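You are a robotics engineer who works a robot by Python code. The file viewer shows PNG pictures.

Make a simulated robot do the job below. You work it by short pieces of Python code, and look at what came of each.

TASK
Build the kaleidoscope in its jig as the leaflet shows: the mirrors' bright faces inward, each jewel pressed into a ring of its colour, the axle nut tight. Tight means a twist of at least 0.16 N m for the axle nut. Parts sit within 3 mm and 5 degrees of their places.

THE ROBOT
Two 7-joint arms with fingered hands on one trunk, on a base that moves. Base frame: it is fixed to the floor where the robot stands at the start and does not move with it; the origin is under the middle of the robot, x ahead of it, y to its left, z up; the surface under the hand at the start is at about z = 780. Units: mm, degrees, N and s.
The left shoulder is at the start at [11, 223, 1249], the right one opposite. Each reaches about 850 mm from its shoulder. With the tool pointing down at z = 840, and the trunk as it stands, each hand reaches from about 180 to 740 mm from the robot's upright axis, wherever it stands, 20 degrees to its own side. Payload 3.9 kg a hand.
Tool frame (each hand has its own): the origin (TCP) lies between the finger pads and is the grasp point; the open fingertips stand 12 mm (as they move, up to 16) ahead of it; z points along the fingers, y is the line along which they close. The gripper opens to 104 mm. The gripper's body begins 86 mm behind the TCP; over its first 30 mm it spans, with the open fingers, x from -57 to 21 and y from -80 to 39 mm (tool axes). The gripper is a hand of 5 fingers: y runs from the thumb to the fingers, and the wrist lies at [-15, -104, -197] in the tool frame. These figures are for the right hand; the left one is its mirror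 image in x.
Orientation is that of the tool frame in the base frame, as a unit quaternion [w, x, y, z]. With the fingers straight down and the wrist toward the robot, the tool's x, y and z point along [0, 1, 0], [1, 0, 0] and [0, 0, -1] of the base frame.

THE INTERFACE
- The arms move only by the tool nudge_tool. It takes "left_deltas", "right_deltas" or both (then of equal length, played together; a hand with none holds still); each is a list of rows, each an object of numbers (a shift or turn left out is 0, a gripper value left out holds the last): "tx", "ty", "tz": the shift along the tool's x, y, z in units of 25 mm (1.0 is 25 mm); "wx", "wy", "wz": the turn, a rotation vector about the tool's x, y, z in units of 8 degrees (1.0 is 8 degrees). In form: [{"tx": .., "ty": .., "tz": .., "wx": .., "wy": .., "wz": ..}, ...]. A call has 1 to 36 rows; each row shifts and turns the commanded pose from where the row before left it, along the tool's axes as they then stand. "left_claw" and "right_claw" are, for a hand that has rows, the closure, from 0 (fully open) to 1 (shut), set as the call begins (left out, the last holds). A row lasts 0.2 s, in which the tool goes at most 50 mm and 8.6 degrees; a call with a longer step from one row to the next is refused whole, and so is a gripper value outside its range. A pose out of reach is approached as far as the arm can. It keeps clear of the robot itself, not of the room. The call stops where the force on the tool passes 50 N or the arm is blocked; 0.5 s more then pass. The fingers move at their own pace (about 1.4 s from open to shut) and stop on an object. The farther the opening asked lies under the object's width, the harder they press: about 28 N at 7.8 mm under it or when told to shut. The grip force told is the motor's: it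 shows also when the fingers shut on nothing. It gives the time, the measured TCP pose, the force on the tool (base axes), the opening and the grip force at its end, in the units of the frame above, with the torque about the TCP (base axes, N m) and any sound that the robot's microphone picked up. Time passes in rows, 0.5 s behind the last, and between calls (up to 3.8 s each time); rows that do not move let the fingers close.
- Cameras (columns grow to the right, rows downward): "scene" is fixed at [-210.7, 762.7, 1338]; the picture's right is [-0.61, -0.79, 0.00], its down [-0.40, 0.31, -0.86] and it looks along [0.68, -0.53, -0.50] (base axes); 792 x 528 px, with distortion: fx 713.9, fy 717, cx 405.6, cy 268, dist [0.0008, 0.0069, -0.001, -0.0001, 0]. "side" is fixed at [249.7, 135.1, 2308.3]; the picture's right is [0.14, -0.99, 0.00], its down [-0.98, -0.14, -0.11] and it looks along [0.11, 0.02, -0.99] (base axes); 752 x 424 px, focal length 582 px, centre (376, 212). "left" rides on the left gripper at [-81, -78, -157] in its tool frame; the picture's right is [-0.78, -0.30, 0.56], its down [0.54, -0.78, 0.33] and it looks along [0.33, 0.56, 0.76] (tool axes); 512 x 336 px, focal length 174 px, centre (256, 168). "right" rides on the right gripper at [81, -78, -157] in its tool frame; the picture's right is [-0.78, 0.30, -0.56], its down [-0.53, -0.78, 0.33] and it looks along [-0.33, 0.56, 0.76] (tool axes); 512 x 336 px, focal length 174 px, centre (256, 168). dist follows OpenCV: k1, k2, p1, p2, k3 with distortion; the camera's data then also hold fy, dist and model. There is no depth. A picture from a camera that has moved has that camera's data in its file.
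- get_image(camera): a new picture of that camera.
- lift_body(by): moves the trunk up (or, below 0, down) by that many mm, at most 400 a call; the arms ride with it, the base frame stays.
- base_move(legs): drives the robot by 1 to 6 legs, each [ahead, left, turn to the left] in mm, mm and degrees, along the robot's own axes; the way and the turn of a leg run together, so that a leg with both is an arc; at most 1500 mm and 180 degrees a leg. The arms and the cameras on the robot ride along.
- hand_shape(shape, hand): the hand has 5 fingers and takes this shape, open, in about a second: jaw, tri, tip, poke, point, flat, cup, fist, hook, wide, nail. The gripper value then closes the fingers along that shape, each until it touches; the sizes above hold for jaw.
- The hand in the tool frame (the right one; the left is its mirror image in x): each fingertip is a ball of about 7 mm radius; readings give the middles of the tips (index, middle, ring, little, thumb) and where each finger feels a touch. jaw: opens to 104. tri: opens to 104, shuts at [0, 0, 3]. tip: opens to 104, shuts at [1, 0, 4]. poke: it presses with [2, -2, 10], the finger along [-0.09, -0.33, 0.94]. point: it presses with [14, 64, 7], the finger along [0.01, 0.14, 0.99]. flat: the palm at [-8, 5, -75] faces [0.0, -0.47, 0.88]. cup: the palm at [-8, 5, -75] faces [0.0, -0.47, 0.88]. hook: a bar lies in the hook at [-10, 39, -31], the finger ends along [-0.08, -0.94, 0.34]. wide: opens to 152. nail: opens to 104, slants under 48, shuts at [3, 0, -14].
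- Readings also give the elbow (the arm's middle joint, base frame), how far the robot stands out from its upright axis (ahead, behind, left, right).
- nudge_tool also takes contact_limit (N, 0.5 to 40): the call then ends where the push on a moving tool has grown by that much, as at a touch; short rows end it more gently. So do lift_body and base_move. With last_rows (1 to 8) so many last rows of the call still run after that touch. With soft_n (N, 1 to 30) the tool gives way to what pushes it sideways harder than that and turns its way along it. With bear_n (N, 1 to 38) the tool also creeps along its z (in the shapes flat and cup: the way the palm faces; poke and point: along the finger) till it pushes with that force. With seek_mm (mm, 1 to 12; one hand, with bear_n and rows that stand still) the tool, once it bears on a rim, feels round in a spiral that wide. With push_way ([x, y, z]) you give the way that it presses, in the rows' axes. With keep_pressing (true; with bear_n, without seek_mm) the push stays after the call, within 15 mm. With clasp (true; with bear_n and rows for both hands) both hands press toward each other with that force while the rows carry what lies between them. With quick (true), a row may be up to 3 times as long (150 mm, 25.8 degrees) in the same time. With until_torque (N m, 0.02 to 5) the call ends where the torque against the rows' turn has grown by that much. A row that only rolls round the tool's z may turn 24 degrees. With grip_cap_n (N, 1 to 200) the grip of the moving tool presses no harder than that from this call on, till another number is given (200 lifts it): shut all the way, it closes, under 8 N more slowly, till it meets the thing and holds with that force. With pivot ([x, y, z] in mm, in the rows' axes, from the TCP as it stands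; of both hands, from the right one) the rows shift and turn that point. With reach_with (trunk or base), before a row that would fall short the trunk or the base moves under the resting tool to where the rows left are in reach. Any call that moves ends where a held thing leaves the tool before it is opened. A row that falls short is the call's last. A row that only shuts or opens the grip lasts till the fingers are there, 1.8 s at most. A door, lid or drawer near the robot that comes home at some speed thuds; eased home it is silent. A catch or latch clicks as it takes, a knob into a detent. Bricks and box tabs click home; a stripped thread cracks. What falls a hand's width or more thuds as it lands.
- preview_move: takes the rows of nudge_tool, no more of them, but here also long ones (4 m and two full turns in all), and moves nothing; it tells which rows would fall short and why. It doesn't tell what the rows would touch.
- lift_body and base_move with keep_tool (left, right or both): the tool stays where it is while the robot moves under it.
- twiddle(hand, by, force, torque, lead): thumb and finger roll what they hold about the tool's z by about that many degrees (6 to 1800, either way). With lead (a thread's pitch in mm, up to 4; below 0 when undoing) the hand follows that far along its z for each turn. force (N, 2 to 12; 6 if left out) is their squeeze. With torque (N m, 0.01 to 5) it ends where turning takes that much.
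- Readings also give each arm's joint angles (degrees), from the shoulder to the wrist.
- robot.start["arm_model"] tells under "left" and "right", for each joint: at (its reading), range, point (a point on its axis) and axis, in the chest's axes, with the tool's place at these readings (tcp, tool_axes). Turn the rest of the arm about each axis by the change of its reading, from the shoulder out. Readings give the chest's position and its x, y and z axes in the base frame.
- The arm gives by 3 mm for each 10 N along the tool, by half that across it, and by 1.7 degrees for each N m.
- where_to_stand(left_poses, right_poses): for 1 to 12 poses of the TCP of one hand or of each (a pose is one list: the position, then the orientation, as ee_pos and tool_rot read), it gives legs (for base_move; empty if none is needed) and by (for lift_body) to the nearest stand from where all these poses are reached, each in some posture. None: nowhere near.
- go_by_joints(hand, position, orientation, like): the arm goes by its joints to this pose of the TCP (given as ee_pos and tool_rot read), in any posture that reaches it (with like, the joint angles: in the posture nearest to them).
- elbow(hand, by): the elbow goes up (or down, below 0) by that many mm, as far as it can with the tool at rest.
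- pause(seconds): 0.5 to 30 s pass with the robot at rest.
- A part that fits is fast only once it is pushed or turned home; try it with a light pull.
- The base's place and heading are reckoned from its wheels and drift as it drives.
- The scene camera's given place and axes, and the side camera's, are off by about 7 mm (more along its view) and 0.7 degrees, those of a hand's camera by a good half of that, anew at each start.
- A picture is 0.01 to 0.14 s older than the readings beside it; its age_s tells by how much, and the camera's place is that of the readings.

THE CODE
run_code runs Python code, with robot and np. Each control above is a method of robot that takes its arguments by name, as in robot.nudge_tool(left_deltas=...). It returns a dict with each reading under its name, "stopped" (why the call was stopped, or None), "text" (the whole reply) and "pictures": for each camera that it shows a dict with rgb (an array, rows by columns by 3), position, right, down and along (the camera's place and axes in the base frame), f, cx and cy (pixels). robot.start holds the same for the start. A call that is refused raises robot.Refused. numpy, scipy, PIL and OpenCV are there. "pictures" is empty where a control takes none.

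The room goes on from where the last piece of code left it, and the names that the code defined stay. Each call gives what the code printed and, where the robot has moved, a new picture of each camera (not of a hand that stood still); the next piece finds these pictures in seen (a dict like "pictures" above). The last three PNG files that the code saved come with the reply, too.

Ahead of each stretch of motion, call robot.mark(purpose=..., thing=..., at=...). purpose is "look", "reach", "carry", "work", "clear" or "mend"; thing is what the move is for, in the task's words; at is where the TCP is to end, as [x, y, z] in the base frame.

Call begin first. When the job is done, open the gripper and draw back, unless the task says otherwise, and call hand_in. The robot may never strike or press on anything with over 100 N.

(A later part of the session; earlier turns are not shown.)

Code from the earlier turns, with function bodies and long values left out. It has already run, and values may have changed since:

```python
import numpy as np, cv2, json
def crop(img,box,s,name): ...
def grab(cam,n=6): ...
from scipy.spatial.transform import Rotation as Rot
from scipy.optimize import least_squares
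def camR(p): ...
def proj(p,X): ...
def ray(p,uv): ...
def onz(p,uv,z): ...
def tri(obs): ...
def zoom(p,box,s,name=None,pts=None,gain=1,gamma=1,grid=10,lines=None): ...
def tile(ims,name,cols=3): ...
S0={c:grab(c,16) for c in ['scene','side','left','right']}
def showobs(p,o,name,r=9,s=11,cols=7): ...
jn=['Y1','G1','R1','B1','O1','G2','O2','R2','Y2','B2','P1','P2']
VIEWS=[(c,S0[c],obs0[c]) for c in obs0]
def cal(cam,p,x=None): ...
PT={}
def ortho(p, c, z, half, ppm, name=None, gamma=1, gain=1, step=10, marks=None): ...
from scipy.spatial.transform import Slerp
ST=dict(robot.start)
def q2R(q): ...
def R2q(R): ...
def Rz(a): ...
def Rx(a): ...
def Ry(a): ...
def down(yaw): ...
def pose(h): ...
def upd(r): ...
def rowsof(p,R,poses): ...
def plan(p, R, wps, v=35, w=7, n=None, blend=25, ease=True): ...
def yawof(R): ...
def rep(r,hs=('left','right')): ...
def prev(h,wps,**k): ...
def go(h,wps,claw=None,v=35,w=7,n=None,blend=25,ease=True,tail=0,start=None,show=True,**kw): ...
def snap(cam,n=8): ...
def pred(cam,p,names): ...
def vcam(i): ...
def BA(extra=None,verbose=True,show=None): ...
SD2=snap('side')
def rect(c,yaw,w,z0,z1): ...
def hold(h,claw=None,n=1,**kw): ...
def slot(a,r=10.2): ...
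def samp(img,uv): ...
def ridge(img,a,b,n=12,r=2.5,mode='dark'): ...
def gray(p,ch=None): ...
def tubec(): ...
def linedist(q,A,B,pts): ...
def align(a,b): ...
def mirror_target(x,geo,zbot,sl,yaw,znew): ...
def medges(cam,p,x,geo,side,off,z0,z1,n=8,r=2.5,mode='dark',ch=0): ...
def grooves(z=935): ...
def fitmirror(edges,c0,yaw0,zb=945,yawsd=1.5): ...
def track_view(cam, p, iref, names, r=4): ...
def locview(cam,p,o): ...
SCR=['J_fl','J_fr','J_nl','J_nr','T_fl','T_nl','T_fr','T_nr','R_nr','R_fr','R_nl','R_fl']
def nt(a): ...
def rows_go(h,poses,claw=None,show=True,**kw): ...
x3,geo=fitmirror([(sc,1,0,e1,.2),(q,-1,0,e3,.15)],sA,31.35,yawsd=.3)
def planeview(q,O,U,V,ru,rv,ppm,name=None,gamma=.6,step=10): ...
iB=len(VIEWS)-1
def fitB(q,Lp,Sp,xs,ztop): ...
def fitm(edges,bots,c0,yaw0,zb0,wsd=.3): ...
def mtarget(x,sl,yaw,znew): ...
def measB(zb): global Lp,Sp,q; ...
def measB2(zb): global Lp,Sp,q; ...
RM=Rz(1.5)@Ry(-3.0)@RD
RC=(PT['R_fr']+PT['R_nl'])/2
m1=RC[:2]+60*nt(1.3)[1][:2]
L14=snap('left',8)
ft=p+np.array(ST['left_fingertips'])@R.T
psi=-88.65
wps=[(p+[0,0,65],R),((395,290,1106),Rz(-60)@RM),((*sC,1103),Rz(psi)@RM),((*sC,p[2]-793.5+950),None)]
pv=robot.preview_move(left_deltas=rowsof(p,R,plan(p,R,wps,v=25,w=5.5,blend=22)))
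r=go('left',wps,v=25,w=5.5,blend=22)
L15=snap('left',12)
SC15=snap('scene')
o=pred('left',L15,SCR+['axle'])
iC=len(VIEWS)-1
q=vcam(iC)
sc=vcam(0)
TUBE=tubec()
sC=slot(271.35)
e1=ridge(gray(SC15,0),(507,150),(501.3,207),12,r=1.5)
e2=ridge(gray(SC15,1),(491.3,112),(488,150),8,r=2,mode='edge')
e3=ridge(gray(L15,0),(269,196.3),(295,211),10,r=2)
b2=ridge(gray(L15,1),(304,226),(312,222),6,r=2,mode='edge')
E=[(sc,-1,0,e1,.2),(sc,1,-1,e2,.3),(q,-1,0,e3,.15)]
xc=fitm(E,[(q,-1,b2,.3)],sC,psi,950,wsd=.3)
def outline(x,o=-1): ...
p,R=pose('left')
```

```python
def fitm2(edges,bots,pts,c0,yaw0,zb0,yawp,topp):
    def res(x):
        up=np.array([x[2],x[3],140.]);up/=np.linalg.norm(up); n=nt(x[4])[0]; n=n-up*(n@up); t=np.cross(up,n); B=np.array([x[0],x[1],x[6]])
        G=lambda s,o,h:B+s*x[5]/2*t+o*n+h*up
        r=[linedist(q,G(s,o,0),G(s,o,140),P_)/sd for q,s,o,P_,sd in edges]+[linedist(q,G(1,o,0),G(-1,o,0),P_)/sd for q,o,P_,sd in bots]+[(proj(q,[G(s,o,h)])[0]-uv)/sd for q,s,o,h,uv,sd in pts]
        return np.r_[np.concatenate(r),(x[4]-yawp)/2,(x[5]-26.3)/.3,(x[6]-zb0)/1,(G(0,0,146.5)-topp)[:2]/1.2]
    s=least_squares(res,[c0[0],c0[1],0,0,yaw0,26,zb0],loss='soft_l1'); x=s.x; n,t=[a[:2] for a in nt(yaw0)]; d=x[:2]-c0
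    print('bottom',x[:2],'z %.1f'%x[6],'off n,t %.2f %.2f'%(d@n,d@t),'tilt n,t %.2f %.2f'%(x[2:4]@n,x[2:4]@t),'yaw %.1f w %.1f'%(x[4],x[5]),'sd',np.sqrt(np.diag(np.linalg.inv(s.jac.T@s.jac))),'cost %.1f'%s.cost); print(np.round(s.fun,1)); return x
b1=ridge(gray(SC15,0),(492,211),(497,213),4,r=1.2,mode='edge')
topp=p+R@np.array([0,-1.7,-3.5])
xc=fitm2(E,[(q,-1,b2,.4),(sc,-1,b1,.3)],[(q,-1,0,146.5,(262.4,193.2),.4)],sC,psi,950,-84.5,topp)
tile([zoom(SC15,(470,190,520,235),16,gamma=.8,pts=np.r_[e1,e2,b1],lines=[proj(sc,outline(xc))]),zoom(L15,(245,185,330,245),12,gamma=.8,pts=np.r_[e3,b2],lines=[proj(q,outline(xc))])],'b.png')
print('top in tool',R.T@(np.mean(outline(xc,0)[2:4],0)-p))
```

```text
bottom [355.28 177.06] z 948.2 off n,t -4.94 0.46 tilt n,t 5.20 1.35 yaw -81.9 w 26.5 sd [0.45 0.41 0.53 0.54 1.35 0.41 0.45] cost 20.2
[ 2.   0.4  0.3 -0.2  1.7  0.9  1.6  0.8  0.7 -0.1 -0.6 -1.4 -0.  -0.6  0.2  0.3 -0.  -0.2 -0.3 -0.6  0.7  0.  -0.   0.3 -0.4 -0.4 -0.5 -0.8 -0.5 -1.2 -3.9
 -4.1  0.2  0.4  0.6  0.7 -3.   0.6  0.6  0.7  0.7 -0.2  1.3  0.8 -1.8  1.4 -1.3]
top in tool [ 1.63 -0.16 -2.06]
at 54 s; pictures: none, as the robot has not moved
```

View /workdir/runs/start0/b.png

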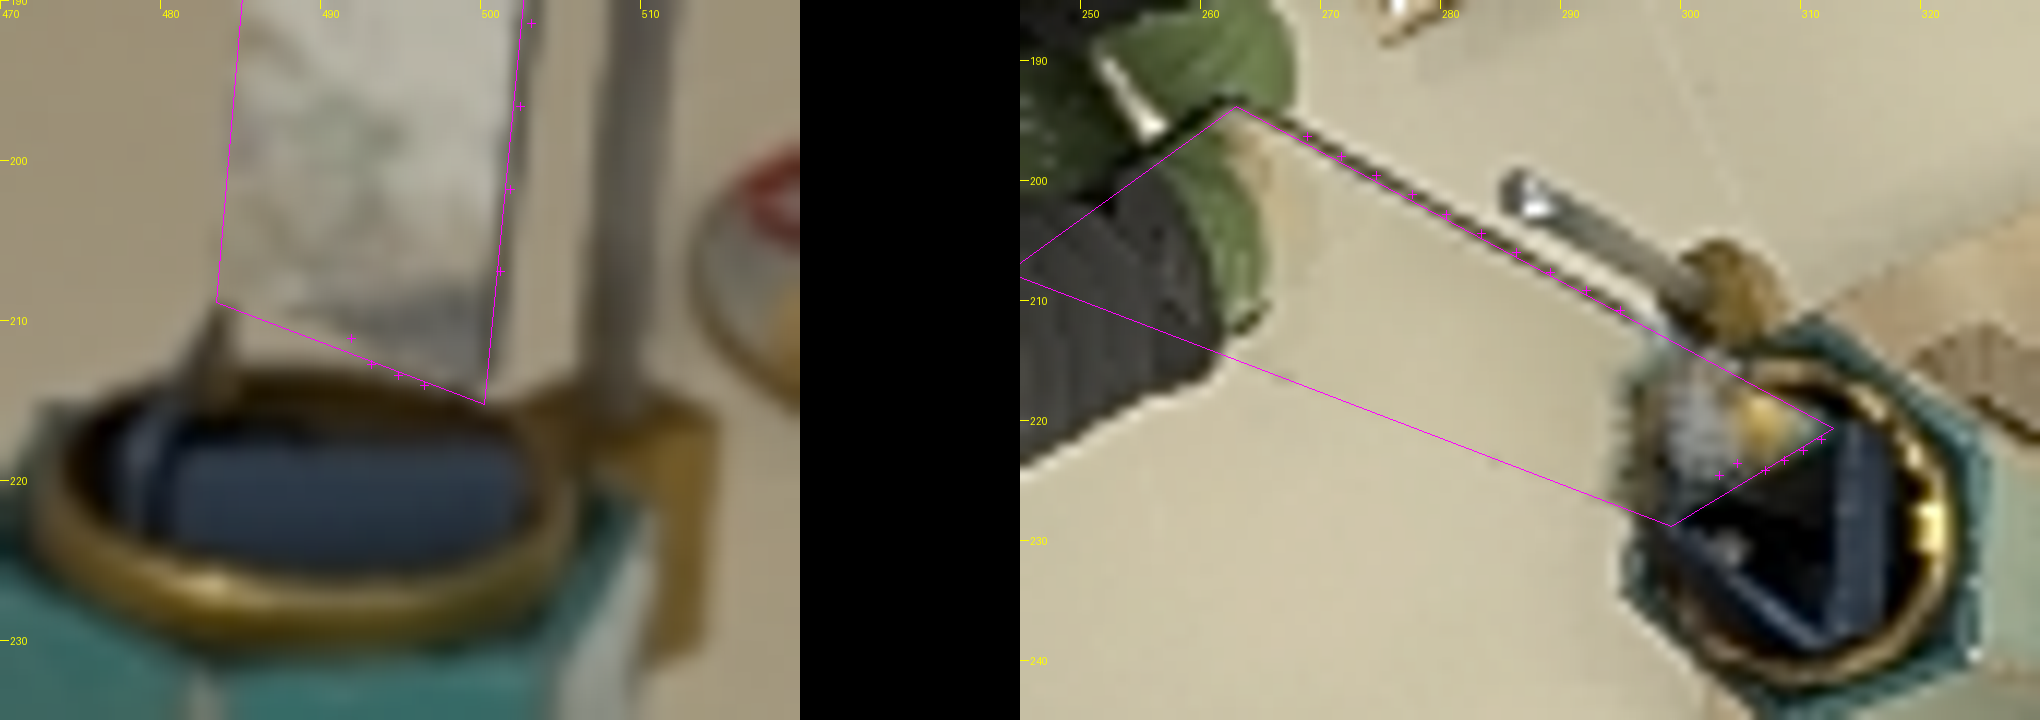

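```python
xc[4]=-82.5; xc[6]=949
pt,Rt=mtarget(xc,sC,psi,942); print(pt,Rt[:,2])
p,R=pose('left'); sl=Slerp([0,1],Rot.from_matrix([R,Rt]))
r=rows_go('left',[(p+(pt-p)*[.5,.5,0],sl(.5).as_matrix()),(p+(pt-p)*[1,1,.25],Rt),(pt,Rt)])
def measC():
    global Lp,Sp,q
    Lp=snap('left',12); Sp=snap('scene')
    q=locview('left',Lp,track_view('left',Lp,iC,SCR))
    p,R=pose('left'); zb=p[2]-143.3; x=np.array([*sC,0,0,psi,26.3,zb])
    e1=medges(sc,Sp,x,geo,-1,0,max(zb+12,955),zb+85,12,r=2.5); e2=medges(sc,Sp,x,geo,1,-1,1030,zb+125,8,r=2.5,mode='edge',ch=1)
    e3=medges(q,Lp,x,geo,-1,0,1010,zb+130,10,r=2.5)
    E=[(sc,-1,0,e1,.2),(sc,1,-1,e2,.3),(q,-1,0,e3,.15)]
    a,b=proj(q,[geo(x,.1,-1,zb),geo(x,-.7,-1,zb)]); b2=ridge(gray(Lp,1),a,b,5,r=2,mode='edge')
    x=fitm2(E,[(q,-1,b2,.4)] if zb>936 else [],[(q,-1,0,146.5,(262.4,193.2),.4)],sC,psi,zb,psi,p+R@np.array([1,-1,-3]))
    tile([zoom(Sp,(470,190,520,235),16,gamma=.7,pts=np.r_[e1,e2],lines=[proj(sc,grooves()[2])]),zoom(Lp,(255,185,330,245),12,gamma=.6,pts=np.r_[e3,b2],lines=[proj(q,grooves()[2])])],'b.png')
    return x
xc=measC()
```

```text
[ 353.31  171.83 1085.71] [-0.   -0.09 -1.  ]
err [1.39 0.27 0.69]
t 55.2 stopped: None {'left_touch': [[-8.1, 0.1, 4.9], [7.6, -0.4, 4.5], None, None, [1.4, -2.3, 3.6]], "left joints allow a turn about the tool's z of": [150.0, -210.0]}
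  left [ 354.7  172.1 1086.4] yaw -93.2 z [0.002, -0.088, -0.996] F [-0.3, 0.1, 0.0] M [0.0, 0.0, -0.02] open 0.0 grip 7.6 
    q [104.9, 64.9, -102.0, 115.7, 128.1, -59.2, -52.7] elbow [163.4, 514.5, 1281.4]
view 7 [ 0.21 -0.02  0.05  0.02 -0.09 -0.04] cost 1.6
bottom [356.16 173.27] z 943.2 off n,t -1.13 1.24 tilt n,t 0.30 -0.67 yaw -87.5 w 26.4 sd [0.47 0.37 0.45 0.52 0.96 0.31 0.79] cost 10.5
[-2.6 -2.2 -3.1  0.3 -0.1  1.   0.4  1.   0.2  0.1  0.2  0.3  0.   0.3 -0.1 -0.5 -0.7  0.2 -0.4  0.4 -0.1  1.1  1.4  0.6  0.5 -0.5 -0.6 -0.4 -0.4  0.1 -0.4
 -0.5 -0.3  0.2  0.6  0.3 -1.2  0.6  0.4  0.1 -0.2 -0.3]
at 55 s; pictures: scene, left, side, b.png
```

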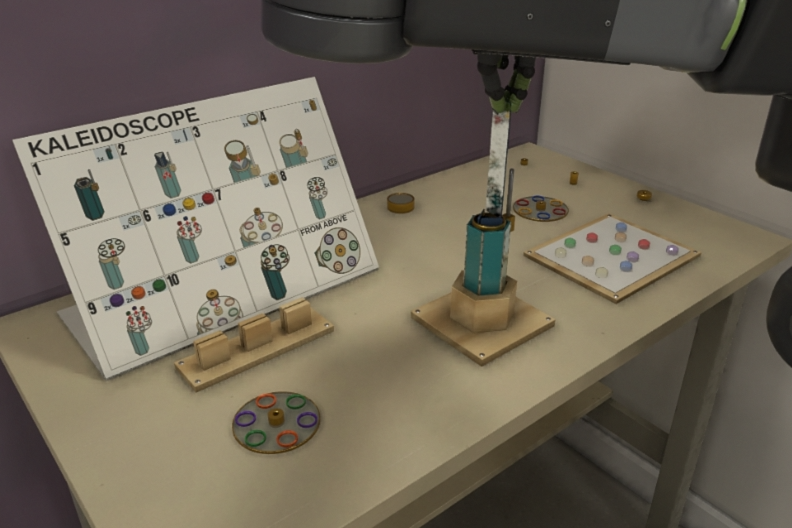

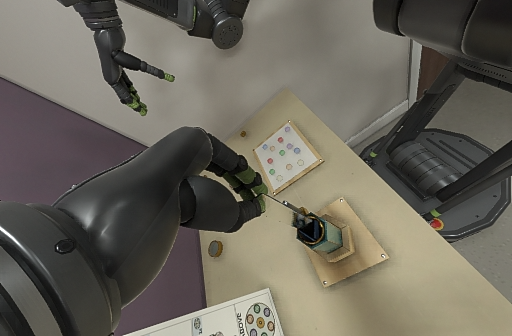

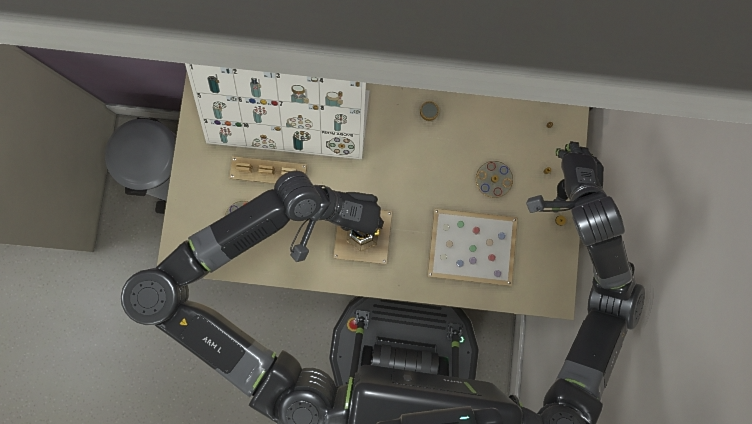

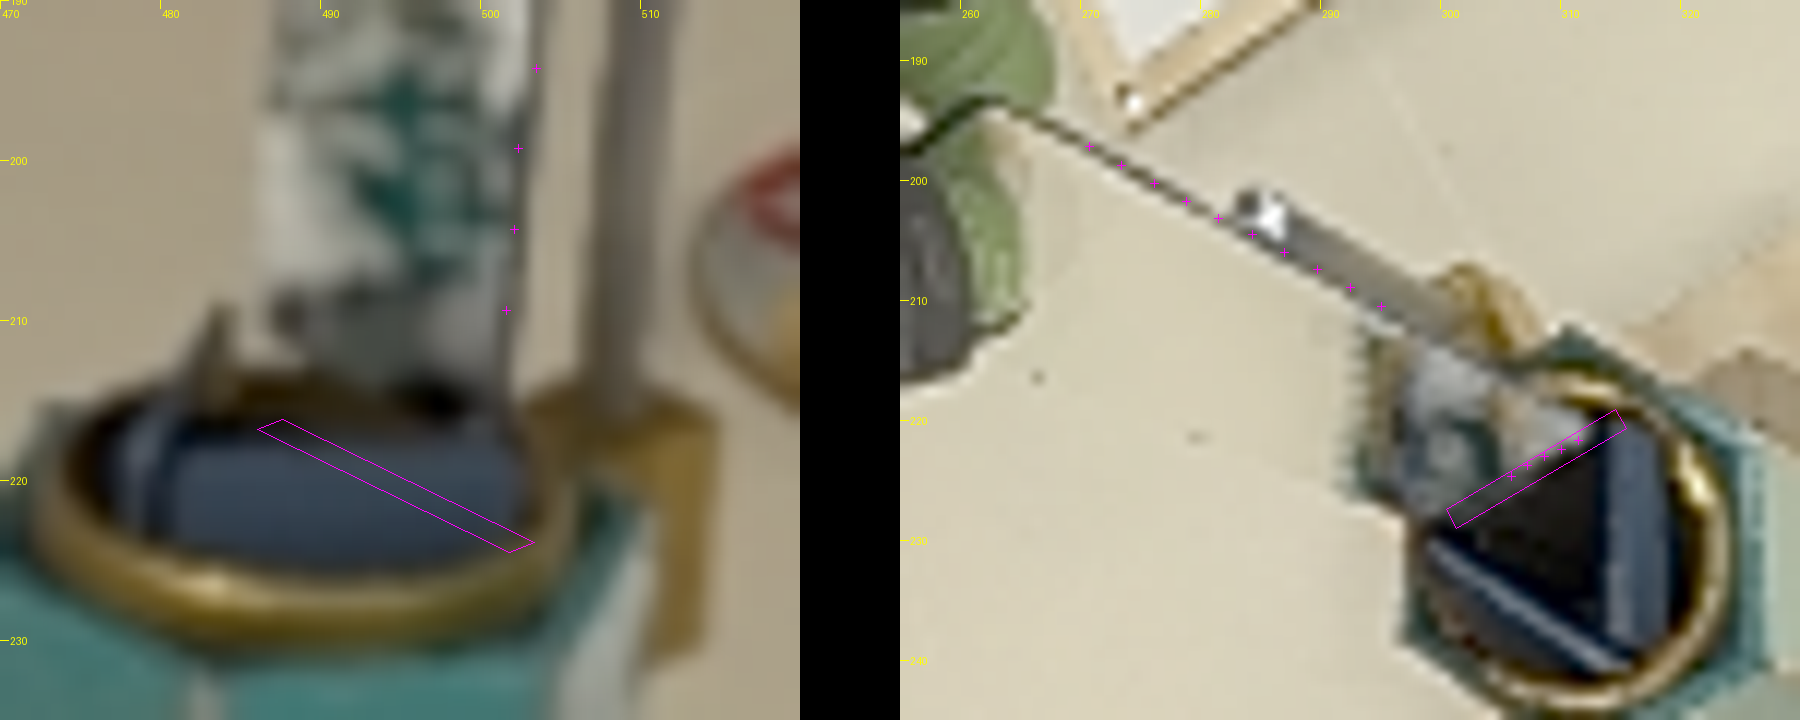

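```python
n_,t_=nt(psi); p,R=pose('left')
p1=p+0.9*n_-0.4*t_+[0,0,-2]; R1=Rz(-0.8)@R
r=rows_go('left',[(p1,R1)]+[(p1+[0,0,-k],R1) for k in (2,4,7,10,14,19,24)],contact_limit=3)
xc=measC()
```

```text
err [ 0.48 -0.99 -0.2 ]
t 57.5 stopped: None {'left_touch': [[-9.3, -0.2, 4.4], [8.0, -0.8, 4.3], None, None, [1.0, -2.7, 3.8]], "left joints allow a turn about the tool's z of": [150.0, -180.0]}
  left [ 354.8  170.2 1060.2] yaw -94.1 z [-0.003, -0.092, -0.996] F [0.7, -0.8, -0.4] M [-0.02, -0.02, 0.02] open 0.0 grip 7.7 
    q [101.8, 64.5, -103.8, 115.7, 126.7, -56.5, -55.6] elbow [168.1, 510.6, 1275.1]
view 6 [ 0.02 -0.75  0.2  -0.1   0.    0.13] cost 4.2
bottom [353.64 172.81] z 915.9 off n,t -0.73 -1.28 tilt n,t 0.97 1.28 yaw -87.9 w 26.4 sd [1.84 1.91 2.02 2.17 1.   0.3  1.28] cost 18.1
[ -1.9 -14.6  -0.    0.5   0.3   0.    0.6   0.1  -0.1   0.2   1.2   0.5  -0.6   0.1   0.3   0.1   0.1  -0.   -0.2  -0.3   0.3   0.   -0.3   0.1   0.2  -0.4
  -0.    0.4  -0.2  -0.1  -0.1  -1.7   0.4   0.3  -1.   -0.7   0.4]
at 57 s; pictures: scene, left, side, b.png
```

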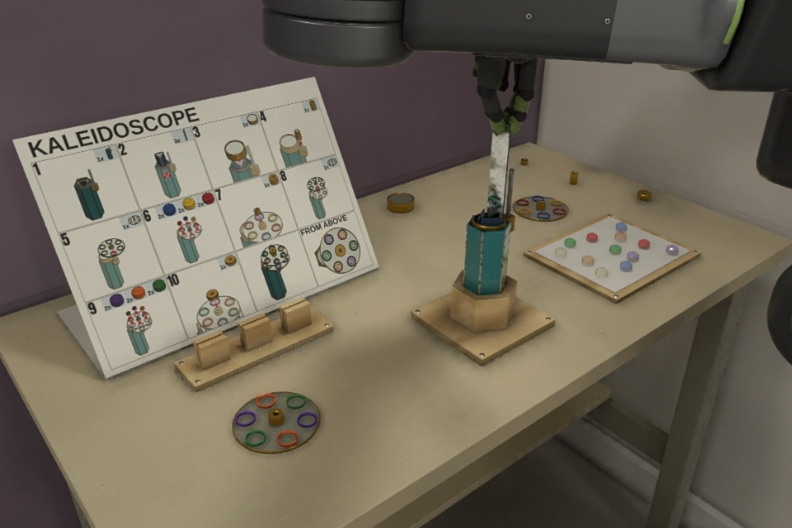

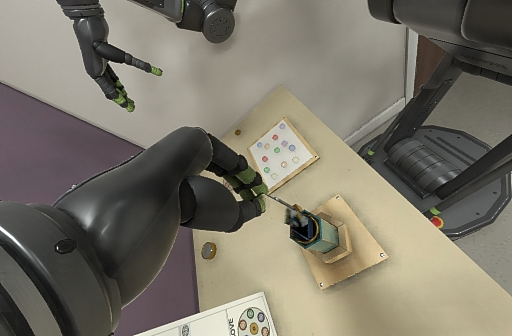

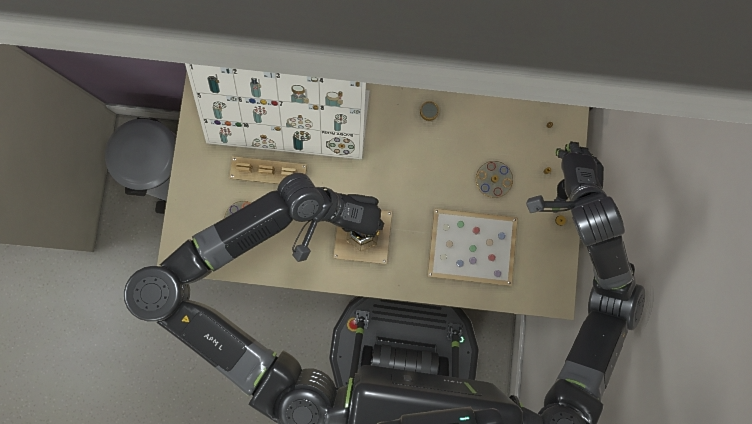

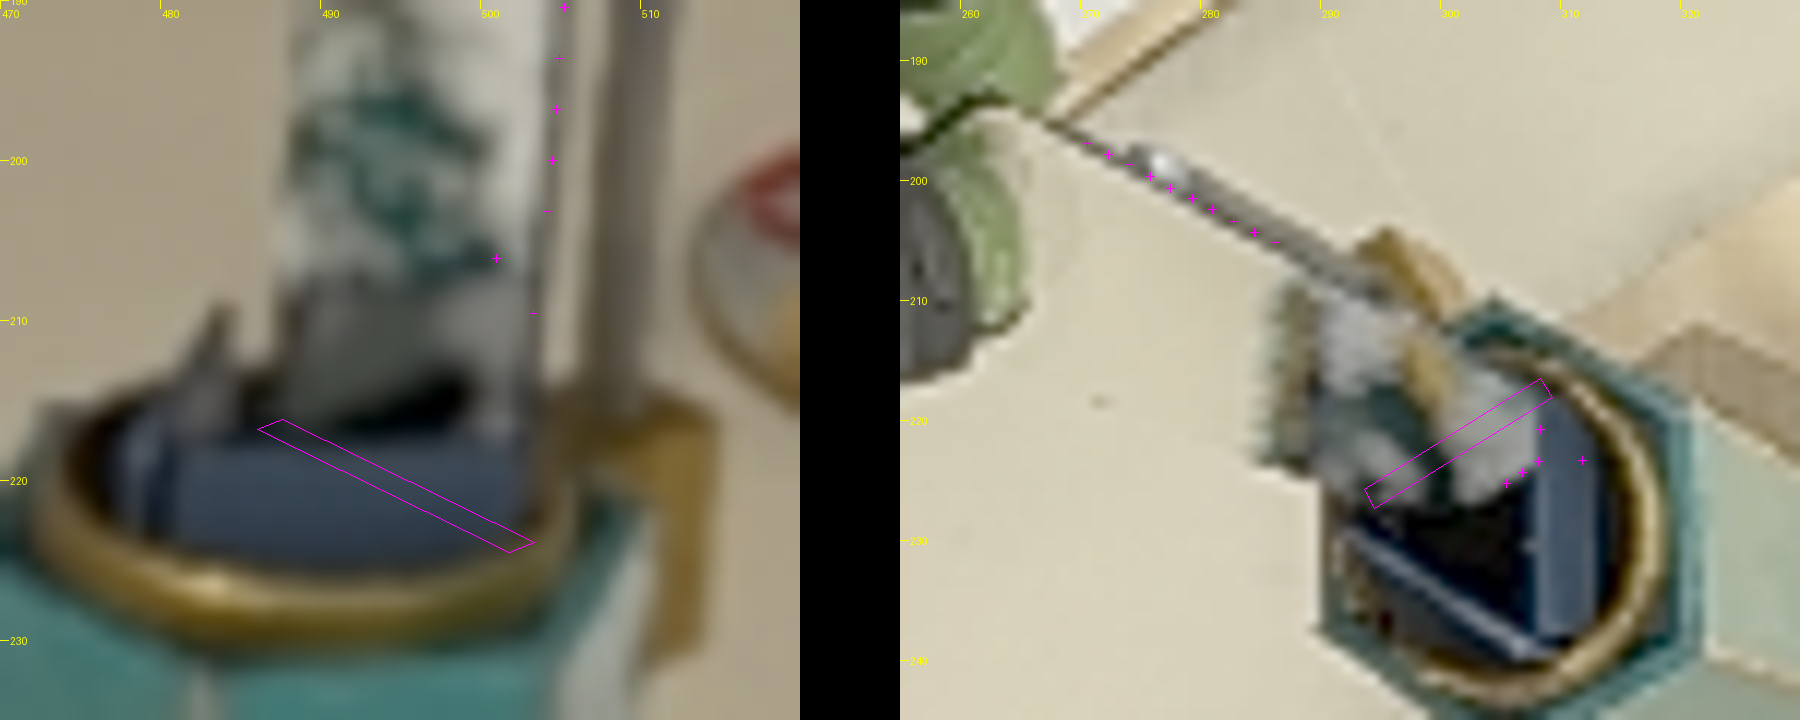

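```python
p,R=pose('left'); p1=p-0.5*n_
r=rows_go('left',[(p+(p1-p)*min(1,k/20)+[0,0,-k],R) for k in np.linspace(5,p[2]-1001,12)],contact_limit=3); print(r['left_fingertips'])
L16=snap('left',8); SC16=snap('scene')
tile([zoom(SC16,(460,130,550,245),7,gamma=.6),zoom(L16,(220,150,330,260),7,gamma=.5)],'b.png')
```

```text
err [0.61 2.2  0.8 ]
t 60.3 stopped: None {'left_touch': [[-9.6, 0.9, 3.7], [7.6, -1.2, 4.0], None, None, [1.4, -1.8, 3.8]], "left joints allow a turn about the tool's z of": [160.0, -180.0]}
  left [ 355.4  172.9 1001.8] yaw -94.1 z [-0.003, -0.09, -0.996] F [0.0, -0.2, 0.9] M [0.0, 0.03, 0.01] open 0.0 grip 7.3 
    q [94.6, 63.5, -106.9, 114.1, 123.2, -50.2, -60.7] elbow [174.0, 508.0, 1256.3]
[[-9.4, 5.8, 4.0], [8.4, 4.0, 4.0], [24.7, -4.5, -65.9], [37.2, -6.2, -70.7], [-0.3, -7.7, 3.2]]
at 60 s; pictures: scene, left, side, b.png
```

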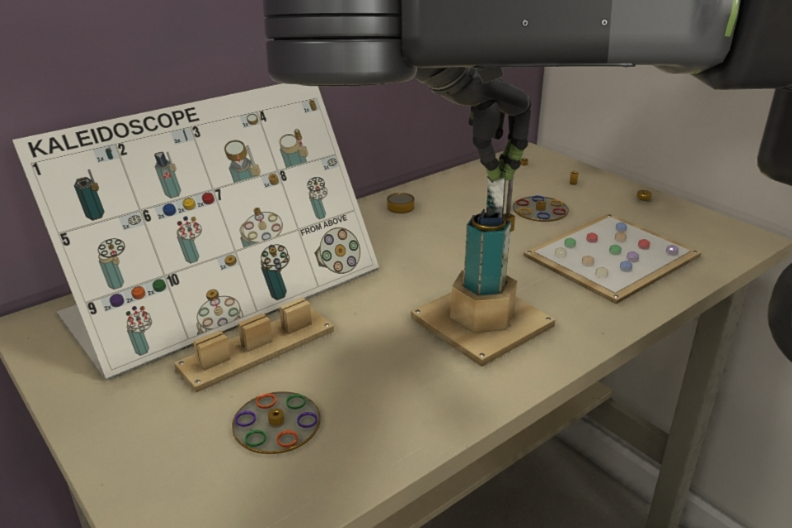

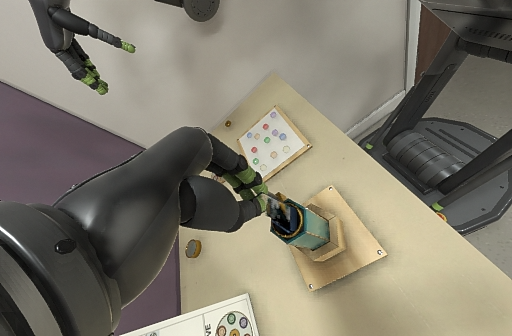

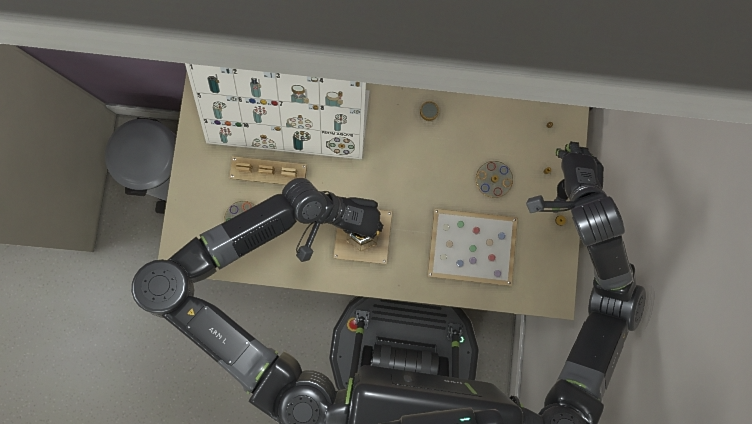

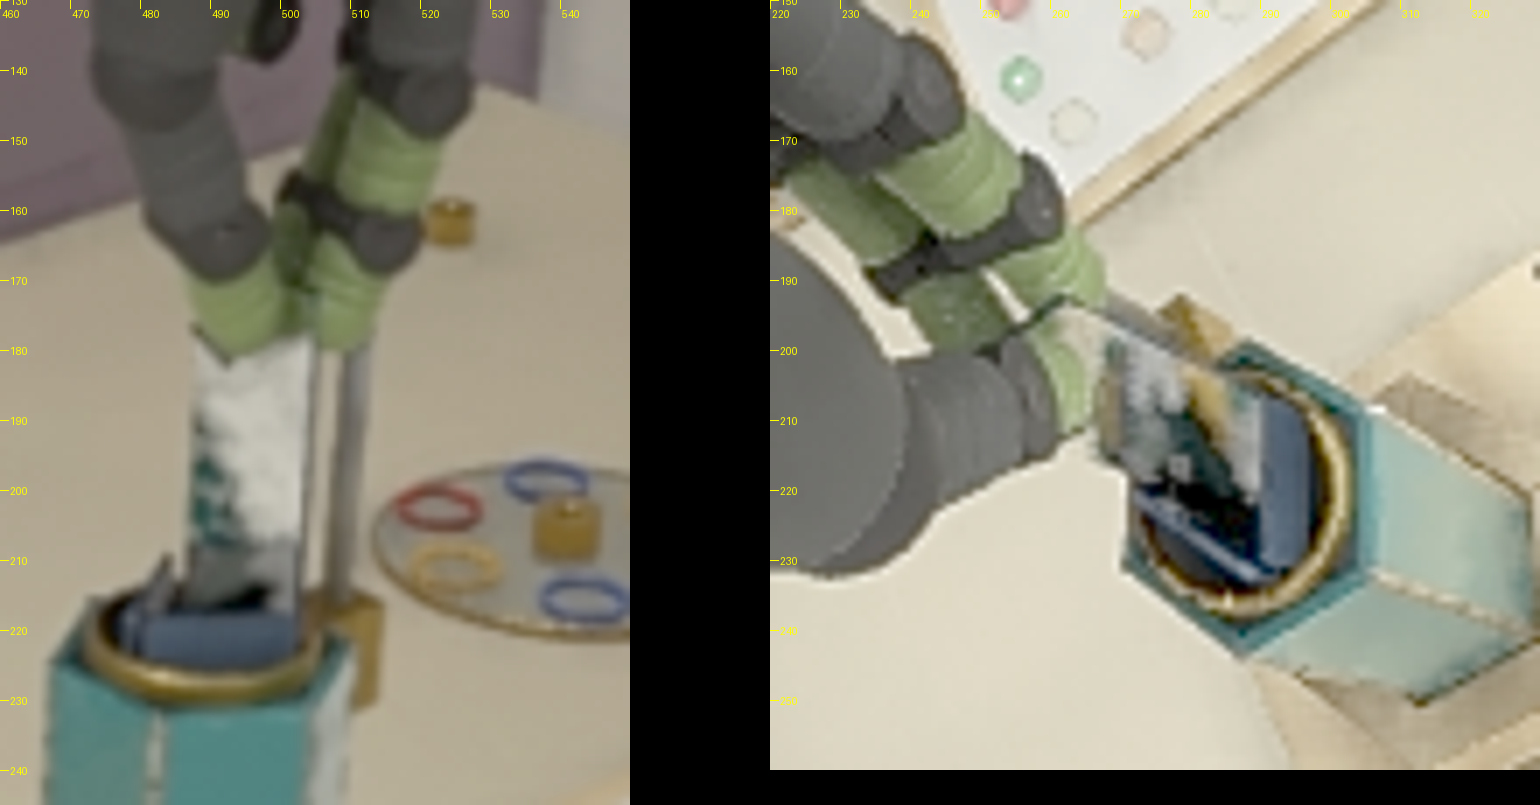

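```python
for n in ['cap','sL','sS','nut','w1','w2','axle']+jn: print(n,PT[n])
def w2s(**k):
    a={h+'_poses':[[*map(float,p),*R2q(R)] for p,R in v] for h,v in k.items()}
    r=robot.where_to_stand(**a); print({x:r[x] for x in r if x not in('pictures',)})
w2s(left=[((707,51,797),down(-15))])
w2s(right=[((707,51,797),down(20))])
w2s(right=[((714,-272,793),down(0))])
w2s(right=[((589,-277,800),down(0)),((355,148,1020),down(60))])
prev('left',[((450,150,1020),down(-50)),((707,51,860),down(-15)),((707,51,797),down(-15))])
prev('right',[((714,-272,793),down(0))])
ims=[]
for n,z,hf in [('cap',802,35),('w1',788,58),('nut',797,20),('sL',807,14),('sS',795,14),('w2',788,58)]:
    ims.append(zoom(S0['scene'],np.r_[proj(sc,[PT[n]])[0]-hf*.8,proj(sc,[PT[n]])[0]+hf*.8],250/(hf*.8),gamma=.8,grid=5 if hf<30 else 10))
tile(ims,'a.png',3)
```

```text
cap [707.4   51.56 801.59]
sL [ 588.59 -277.34  806.48]
sS [ 713.93 -271.82  795.22]
nut [ 461.93 -326.46  796.45]
w1 [ 548.72 -142.75  797.24]
w2 [352.13 501.72 795.93]
axle [355.24 147.72 997.79]
Y1 [403.09 -30.15 797.69]
G1 [416.03 -66.92 797.58]
R1 [ 405.89 -108.98  797.6 ]
B1 [ 400.16 -177.23  797.58]
O1 [360.63 -44.23 797.6 ]
G2 [ 357.31 -106.11  797.56]
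O2 [ 378.67 -147.46  797.56]
R2 [ 340.58 -157.56  797.57]
Y2 [325.13 -32.84 797.66]
B2 [314.75 -77.26 797.56]
P1 [ 326.51 -109.66  797.61]
P2 [ 301.86 -176.93  797.5 ]
{'stopped': None, 'text': 'legs: [[75.0, 0.0, 0.0]]\nby: -200.0', 'legs': [[75.0, 0.0, 0.0]], 'by': -200.0}
{'stopped': None, 'text': 'legs: [[75.0, 75.0, 0.0]]\nby: -200.0', 'legs': [[75.0, 75.0, 0.0]], 'by': -200.0}
{'stopped': None, 'text': 'legs: []\nby: -300.0', 'legs': [], 'by': -300.0}
{'stopped': None, 'text': 'legs: []\nby: -100.0', 'legs': [], 'by': -100.0}
left hand would fall short: row 2, 3 (row 2: the arm is stretched; short by 9.0 mm and 1.0 degrees; the last pose is in reach with the trunk moved by -200.0 mm; with reach_with the robot looks for a place from which the rows are in reach)
left fingertips at the last pose, as now bent (base frame): [[710.0, 40.0, 795.0], [713.0, 57.0, 795.0], [709.0, 76.0, 865.0], [710.0, 88.0, 870.0], [699.0, 52.0, 795.0]]
right hand would fall short: row 1 (row 1: the arm is stretched; short by 28.0 mm and 0.0 degrees; the last pose is in reach with the trunk moved by -150.0 mm; with reach_with the robot looks for a place from which the rows are in reach)
right fingertips at the last pose, as now bent (base frame): [[771.0, -267.0, 792.0], [772.0, -284.0, 791.0], [772.0, -301.0, 795.0], [770.0, -316.0, 814.0], [654.0, -273.0, 793.0]]
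at 60 s; pictures: scene, side, a.png
```

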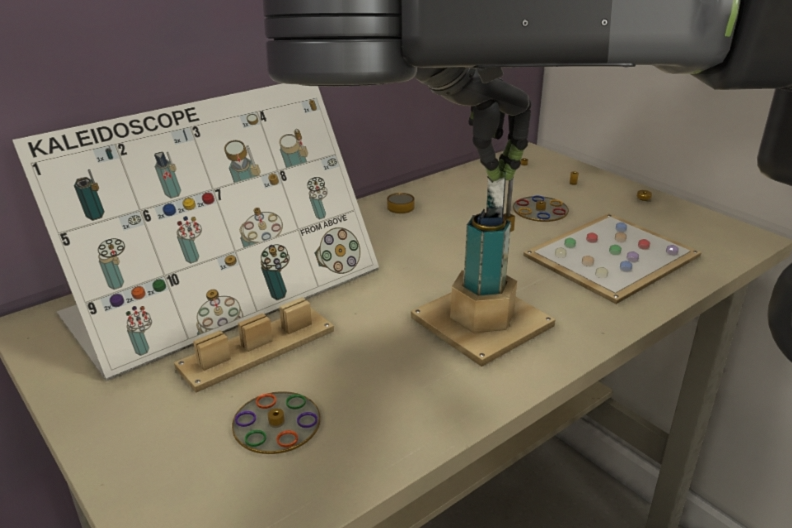

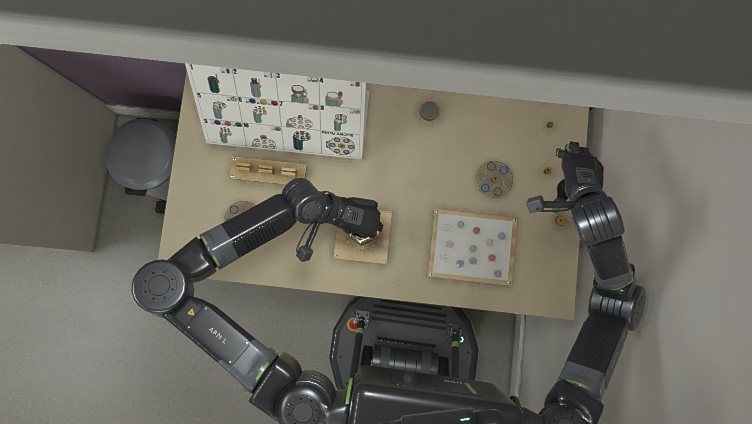

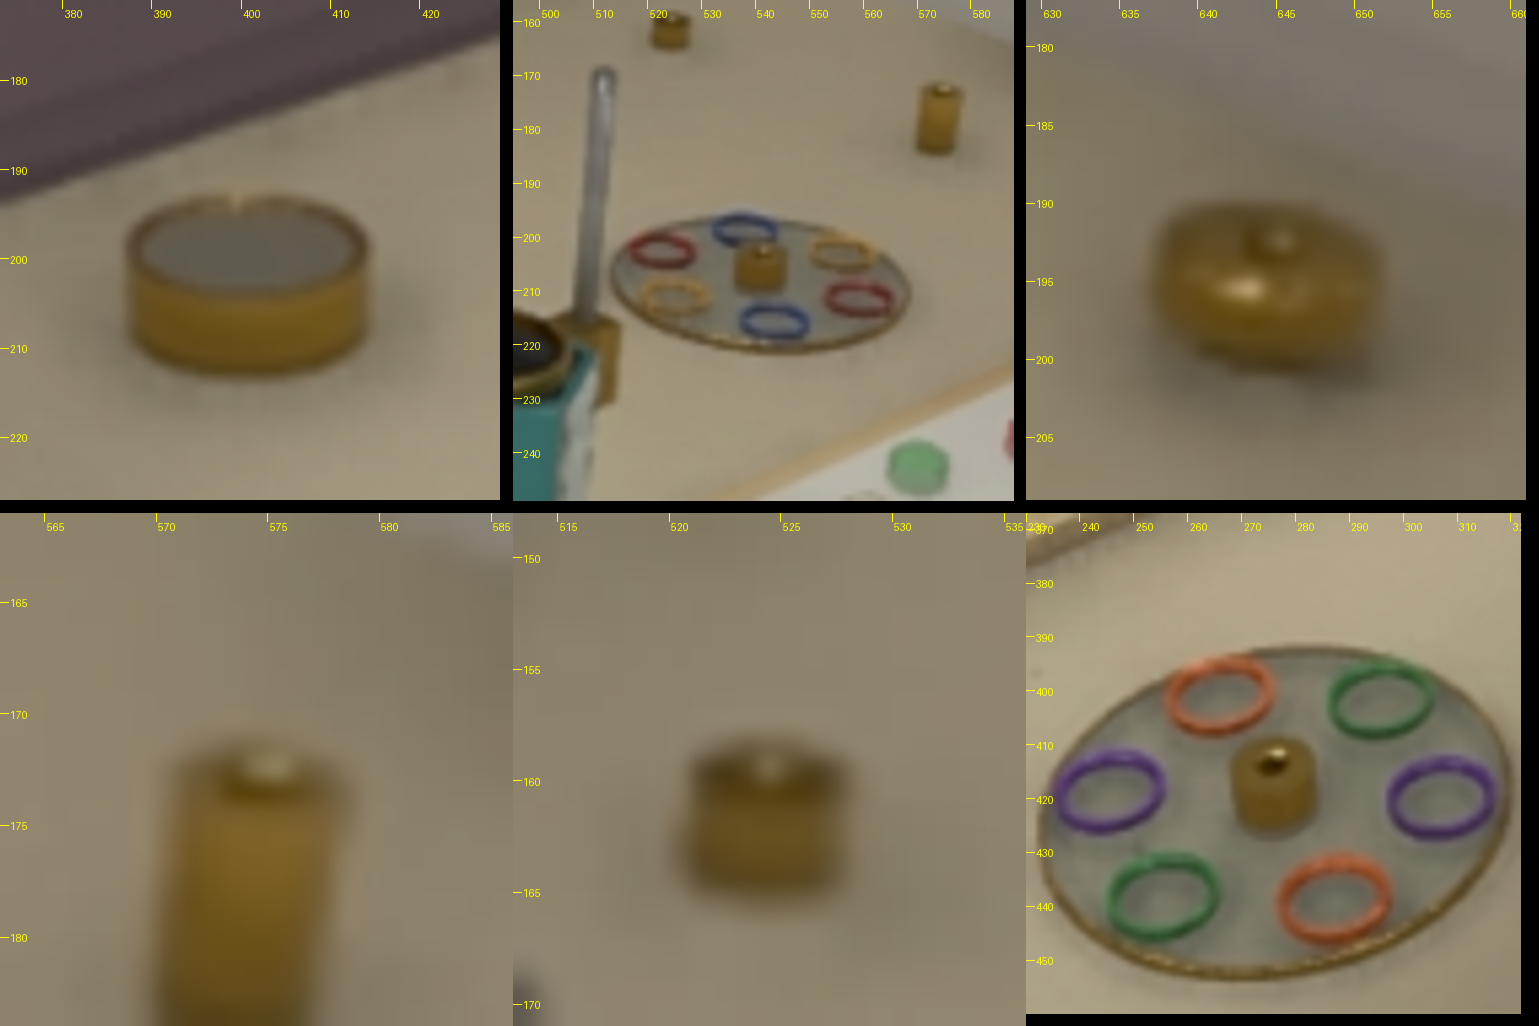

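```python
zoom(L15,(330,0,512,336),4,'a.png',gamma=.6,grid=20)
zoom(S0['scene'],(380,230,792,528),3,'b.png',gamma=.5,grid=20)
zoom(SD2,(300,270,540,424),5,'c.png',gamma=.6,grid=20)
sd_=vcam(1)
print('table edge',onz(sd_,(300,291),784.5),onz(sd_,(500,312),784.5))
def onx(p,uv,x):
    d=ray(p,uv); return p['position']+d*(x-p['position'][0])/d[0]
for x in (260,300,400,600): print('shelf corner if x',x,onx(sc,(611,387),x),onx(sc,(420,500),x))
print('estop',tri([(sd_,(353.5,324.5)),(vcam(iC),(433.5,225)),(vcam(iB),(428.5,298))]))
for z in (150,250,330): print(z,onz(sd_,(405,302),z),onz(sd_,(356,298),z))
```

```text
table edge [187.43 325.17 784.5 ] [ 204.2  -197.09  784.5 ]
shelf corner if x 260 [260.    -9.96 633.61] [260.   365.71 645.52]
shelf corner if x 300 [300.   -74.72 574.17] [300.   332.48 587.08]
shelf corner if x 400 [ 400.   -236.61  425.58] [400.   249.38 440.98]
shelf corner if x 600 [ 600.   -560.39  128.39] [600.    83.19 148.79]
estop (array([ 78.71, 189.9 , 288.62]), [array([-0.53, -0.1 ]), array([-0.62, -0.03]), array([0.79, 0.2 ])])
150 [173.03  15.4  150.  ] [163.08 195.94 150.  ]
250 [176.7   20.93 250.  ] [167.21 193.14 250.  ]
330 [179.63  25.36 330.  ] [170.52 190.89 330.  ]
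at 60 s; pictures: a.png, b.png, c.png
```

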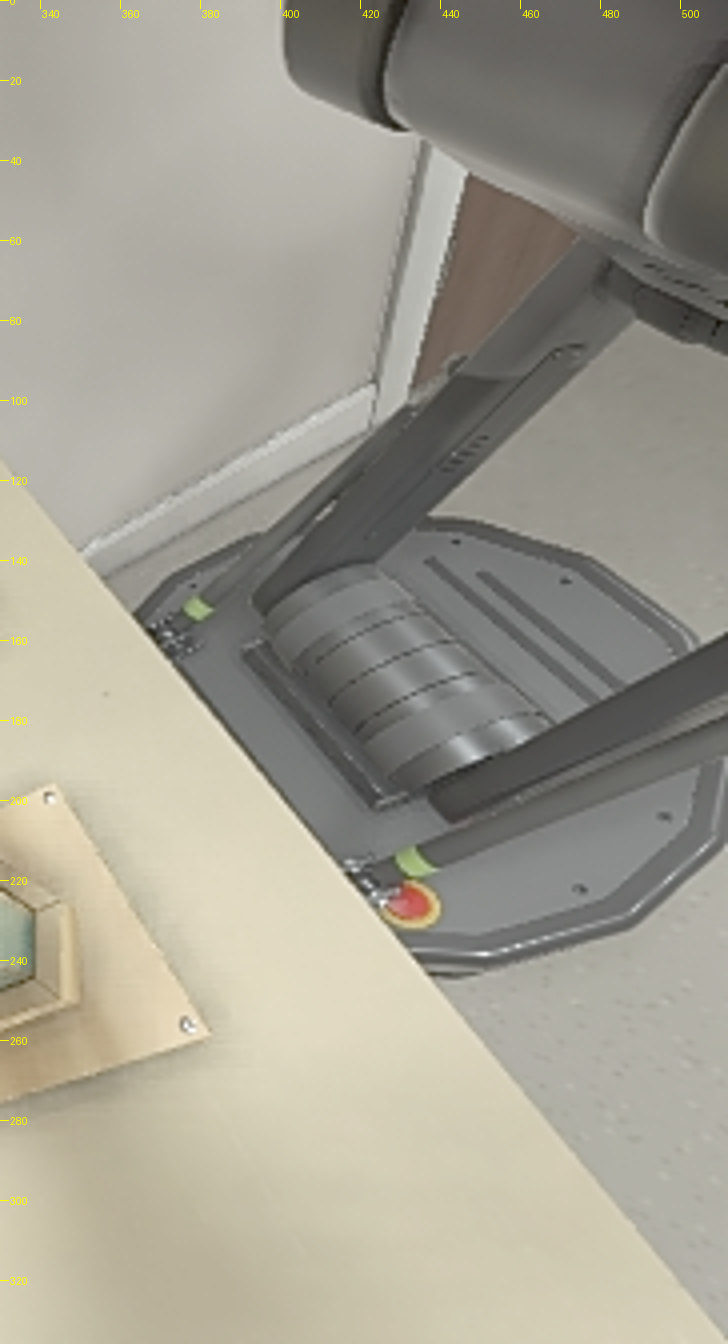

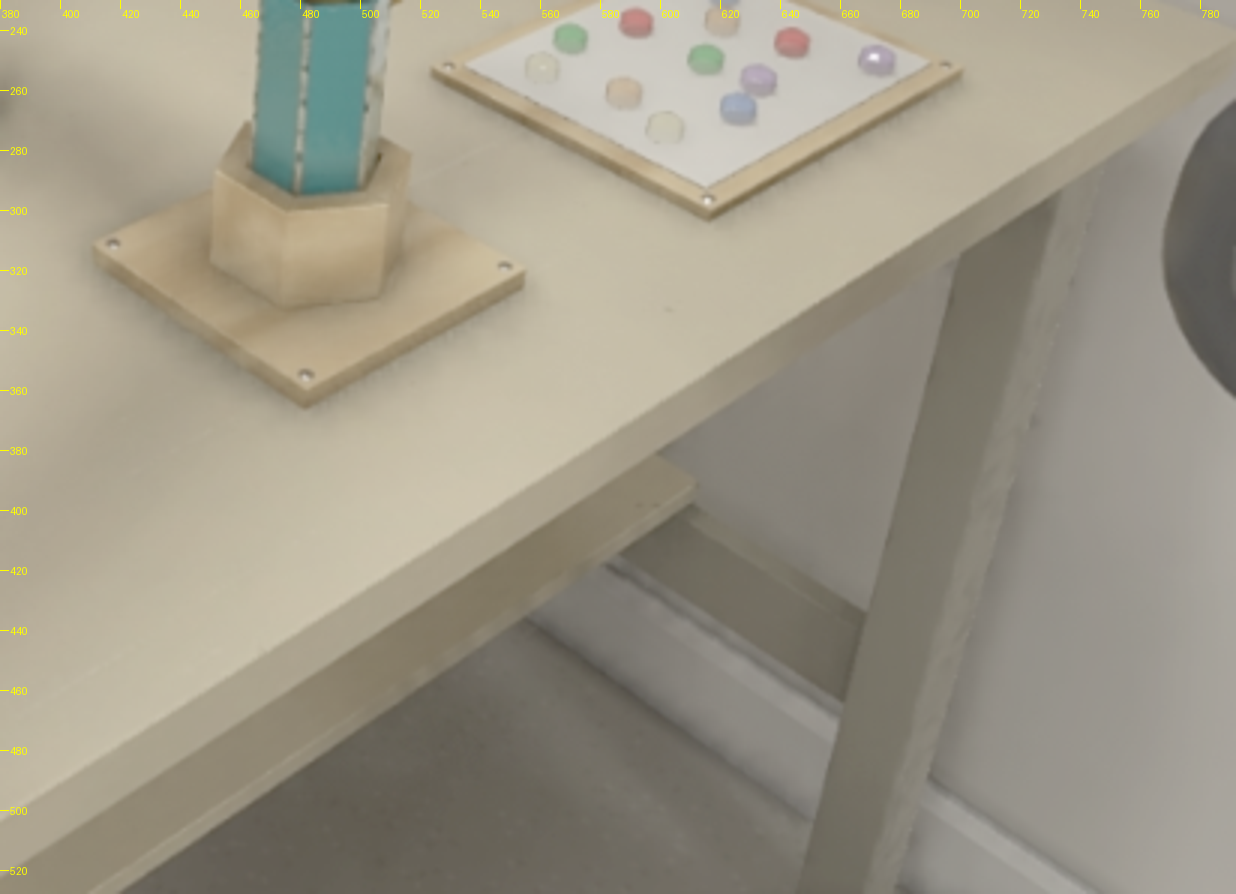

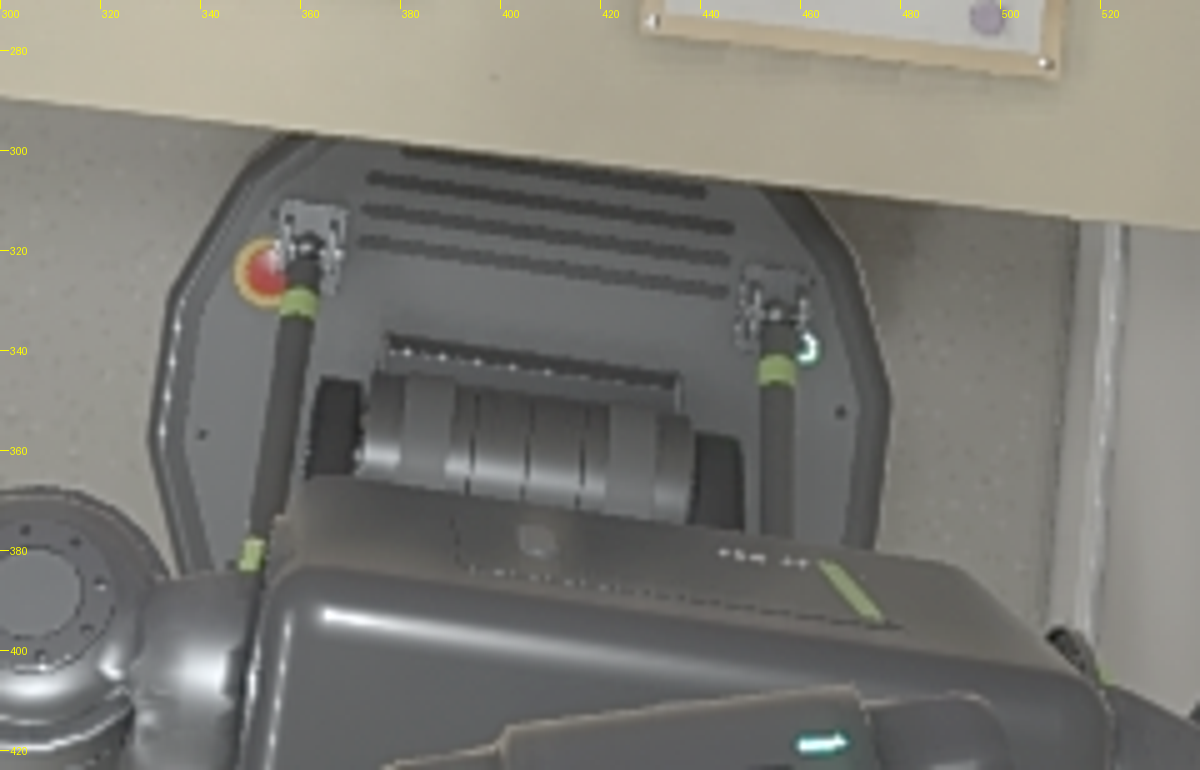

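```python
print('skirting foot',onz(sd_,(511.5,330),0),onz(sd_,(509.5,380),0))
print('wall line',onz(sd_,(524,330),90),onz(sd_,(519,385),90))
def ony(p,uv,y):
    d=ray(p,uv); return p['position']+d*(y-p['position'][1])/d[1]
rt=vcam(3); lf=vcam(2)
# room corner: vertical line seen in scene, right, left
for uv in[(538,135),(541,80),(548,25)]: print('corner on x=810',onx(sc,uv,810))
print(onx(rt,(259,176),810),onx(lf,(464,25),810))
print('far wall foot',onz(sd_,(140,122),0))
zoom(S0['side'],(480,60,752,424),3,'a.png',grid=20)
zoom(S0['scene'],(480,0,792,300),3,'b.png',grid=20,gamma=.7)
zoom(SD2,(0,30,240,424),3,'c.png',grid=20,gamma=.7)
```

```text
skirting foot [ 116.43 -419.78    0.  ] [ -74.26 -433.09    0.  ]
wall line [ 128.07 -444.78   90.  ] [ -74.82 -448.04   90.  ]
corner on x=810 [ 810.   -415.72  787.64]
corner on x=810 [ 810.   -407.51  912.47]
corner on x=810 [ 810.   -412.25 1025.57]
[ 810.   -409.46  721.33] [ 810.   -416.1   752.23]
far wall foot [ 739.77 1168.91    0.  ]
at 60 s; pictures: a.png, b.png, c.png
```

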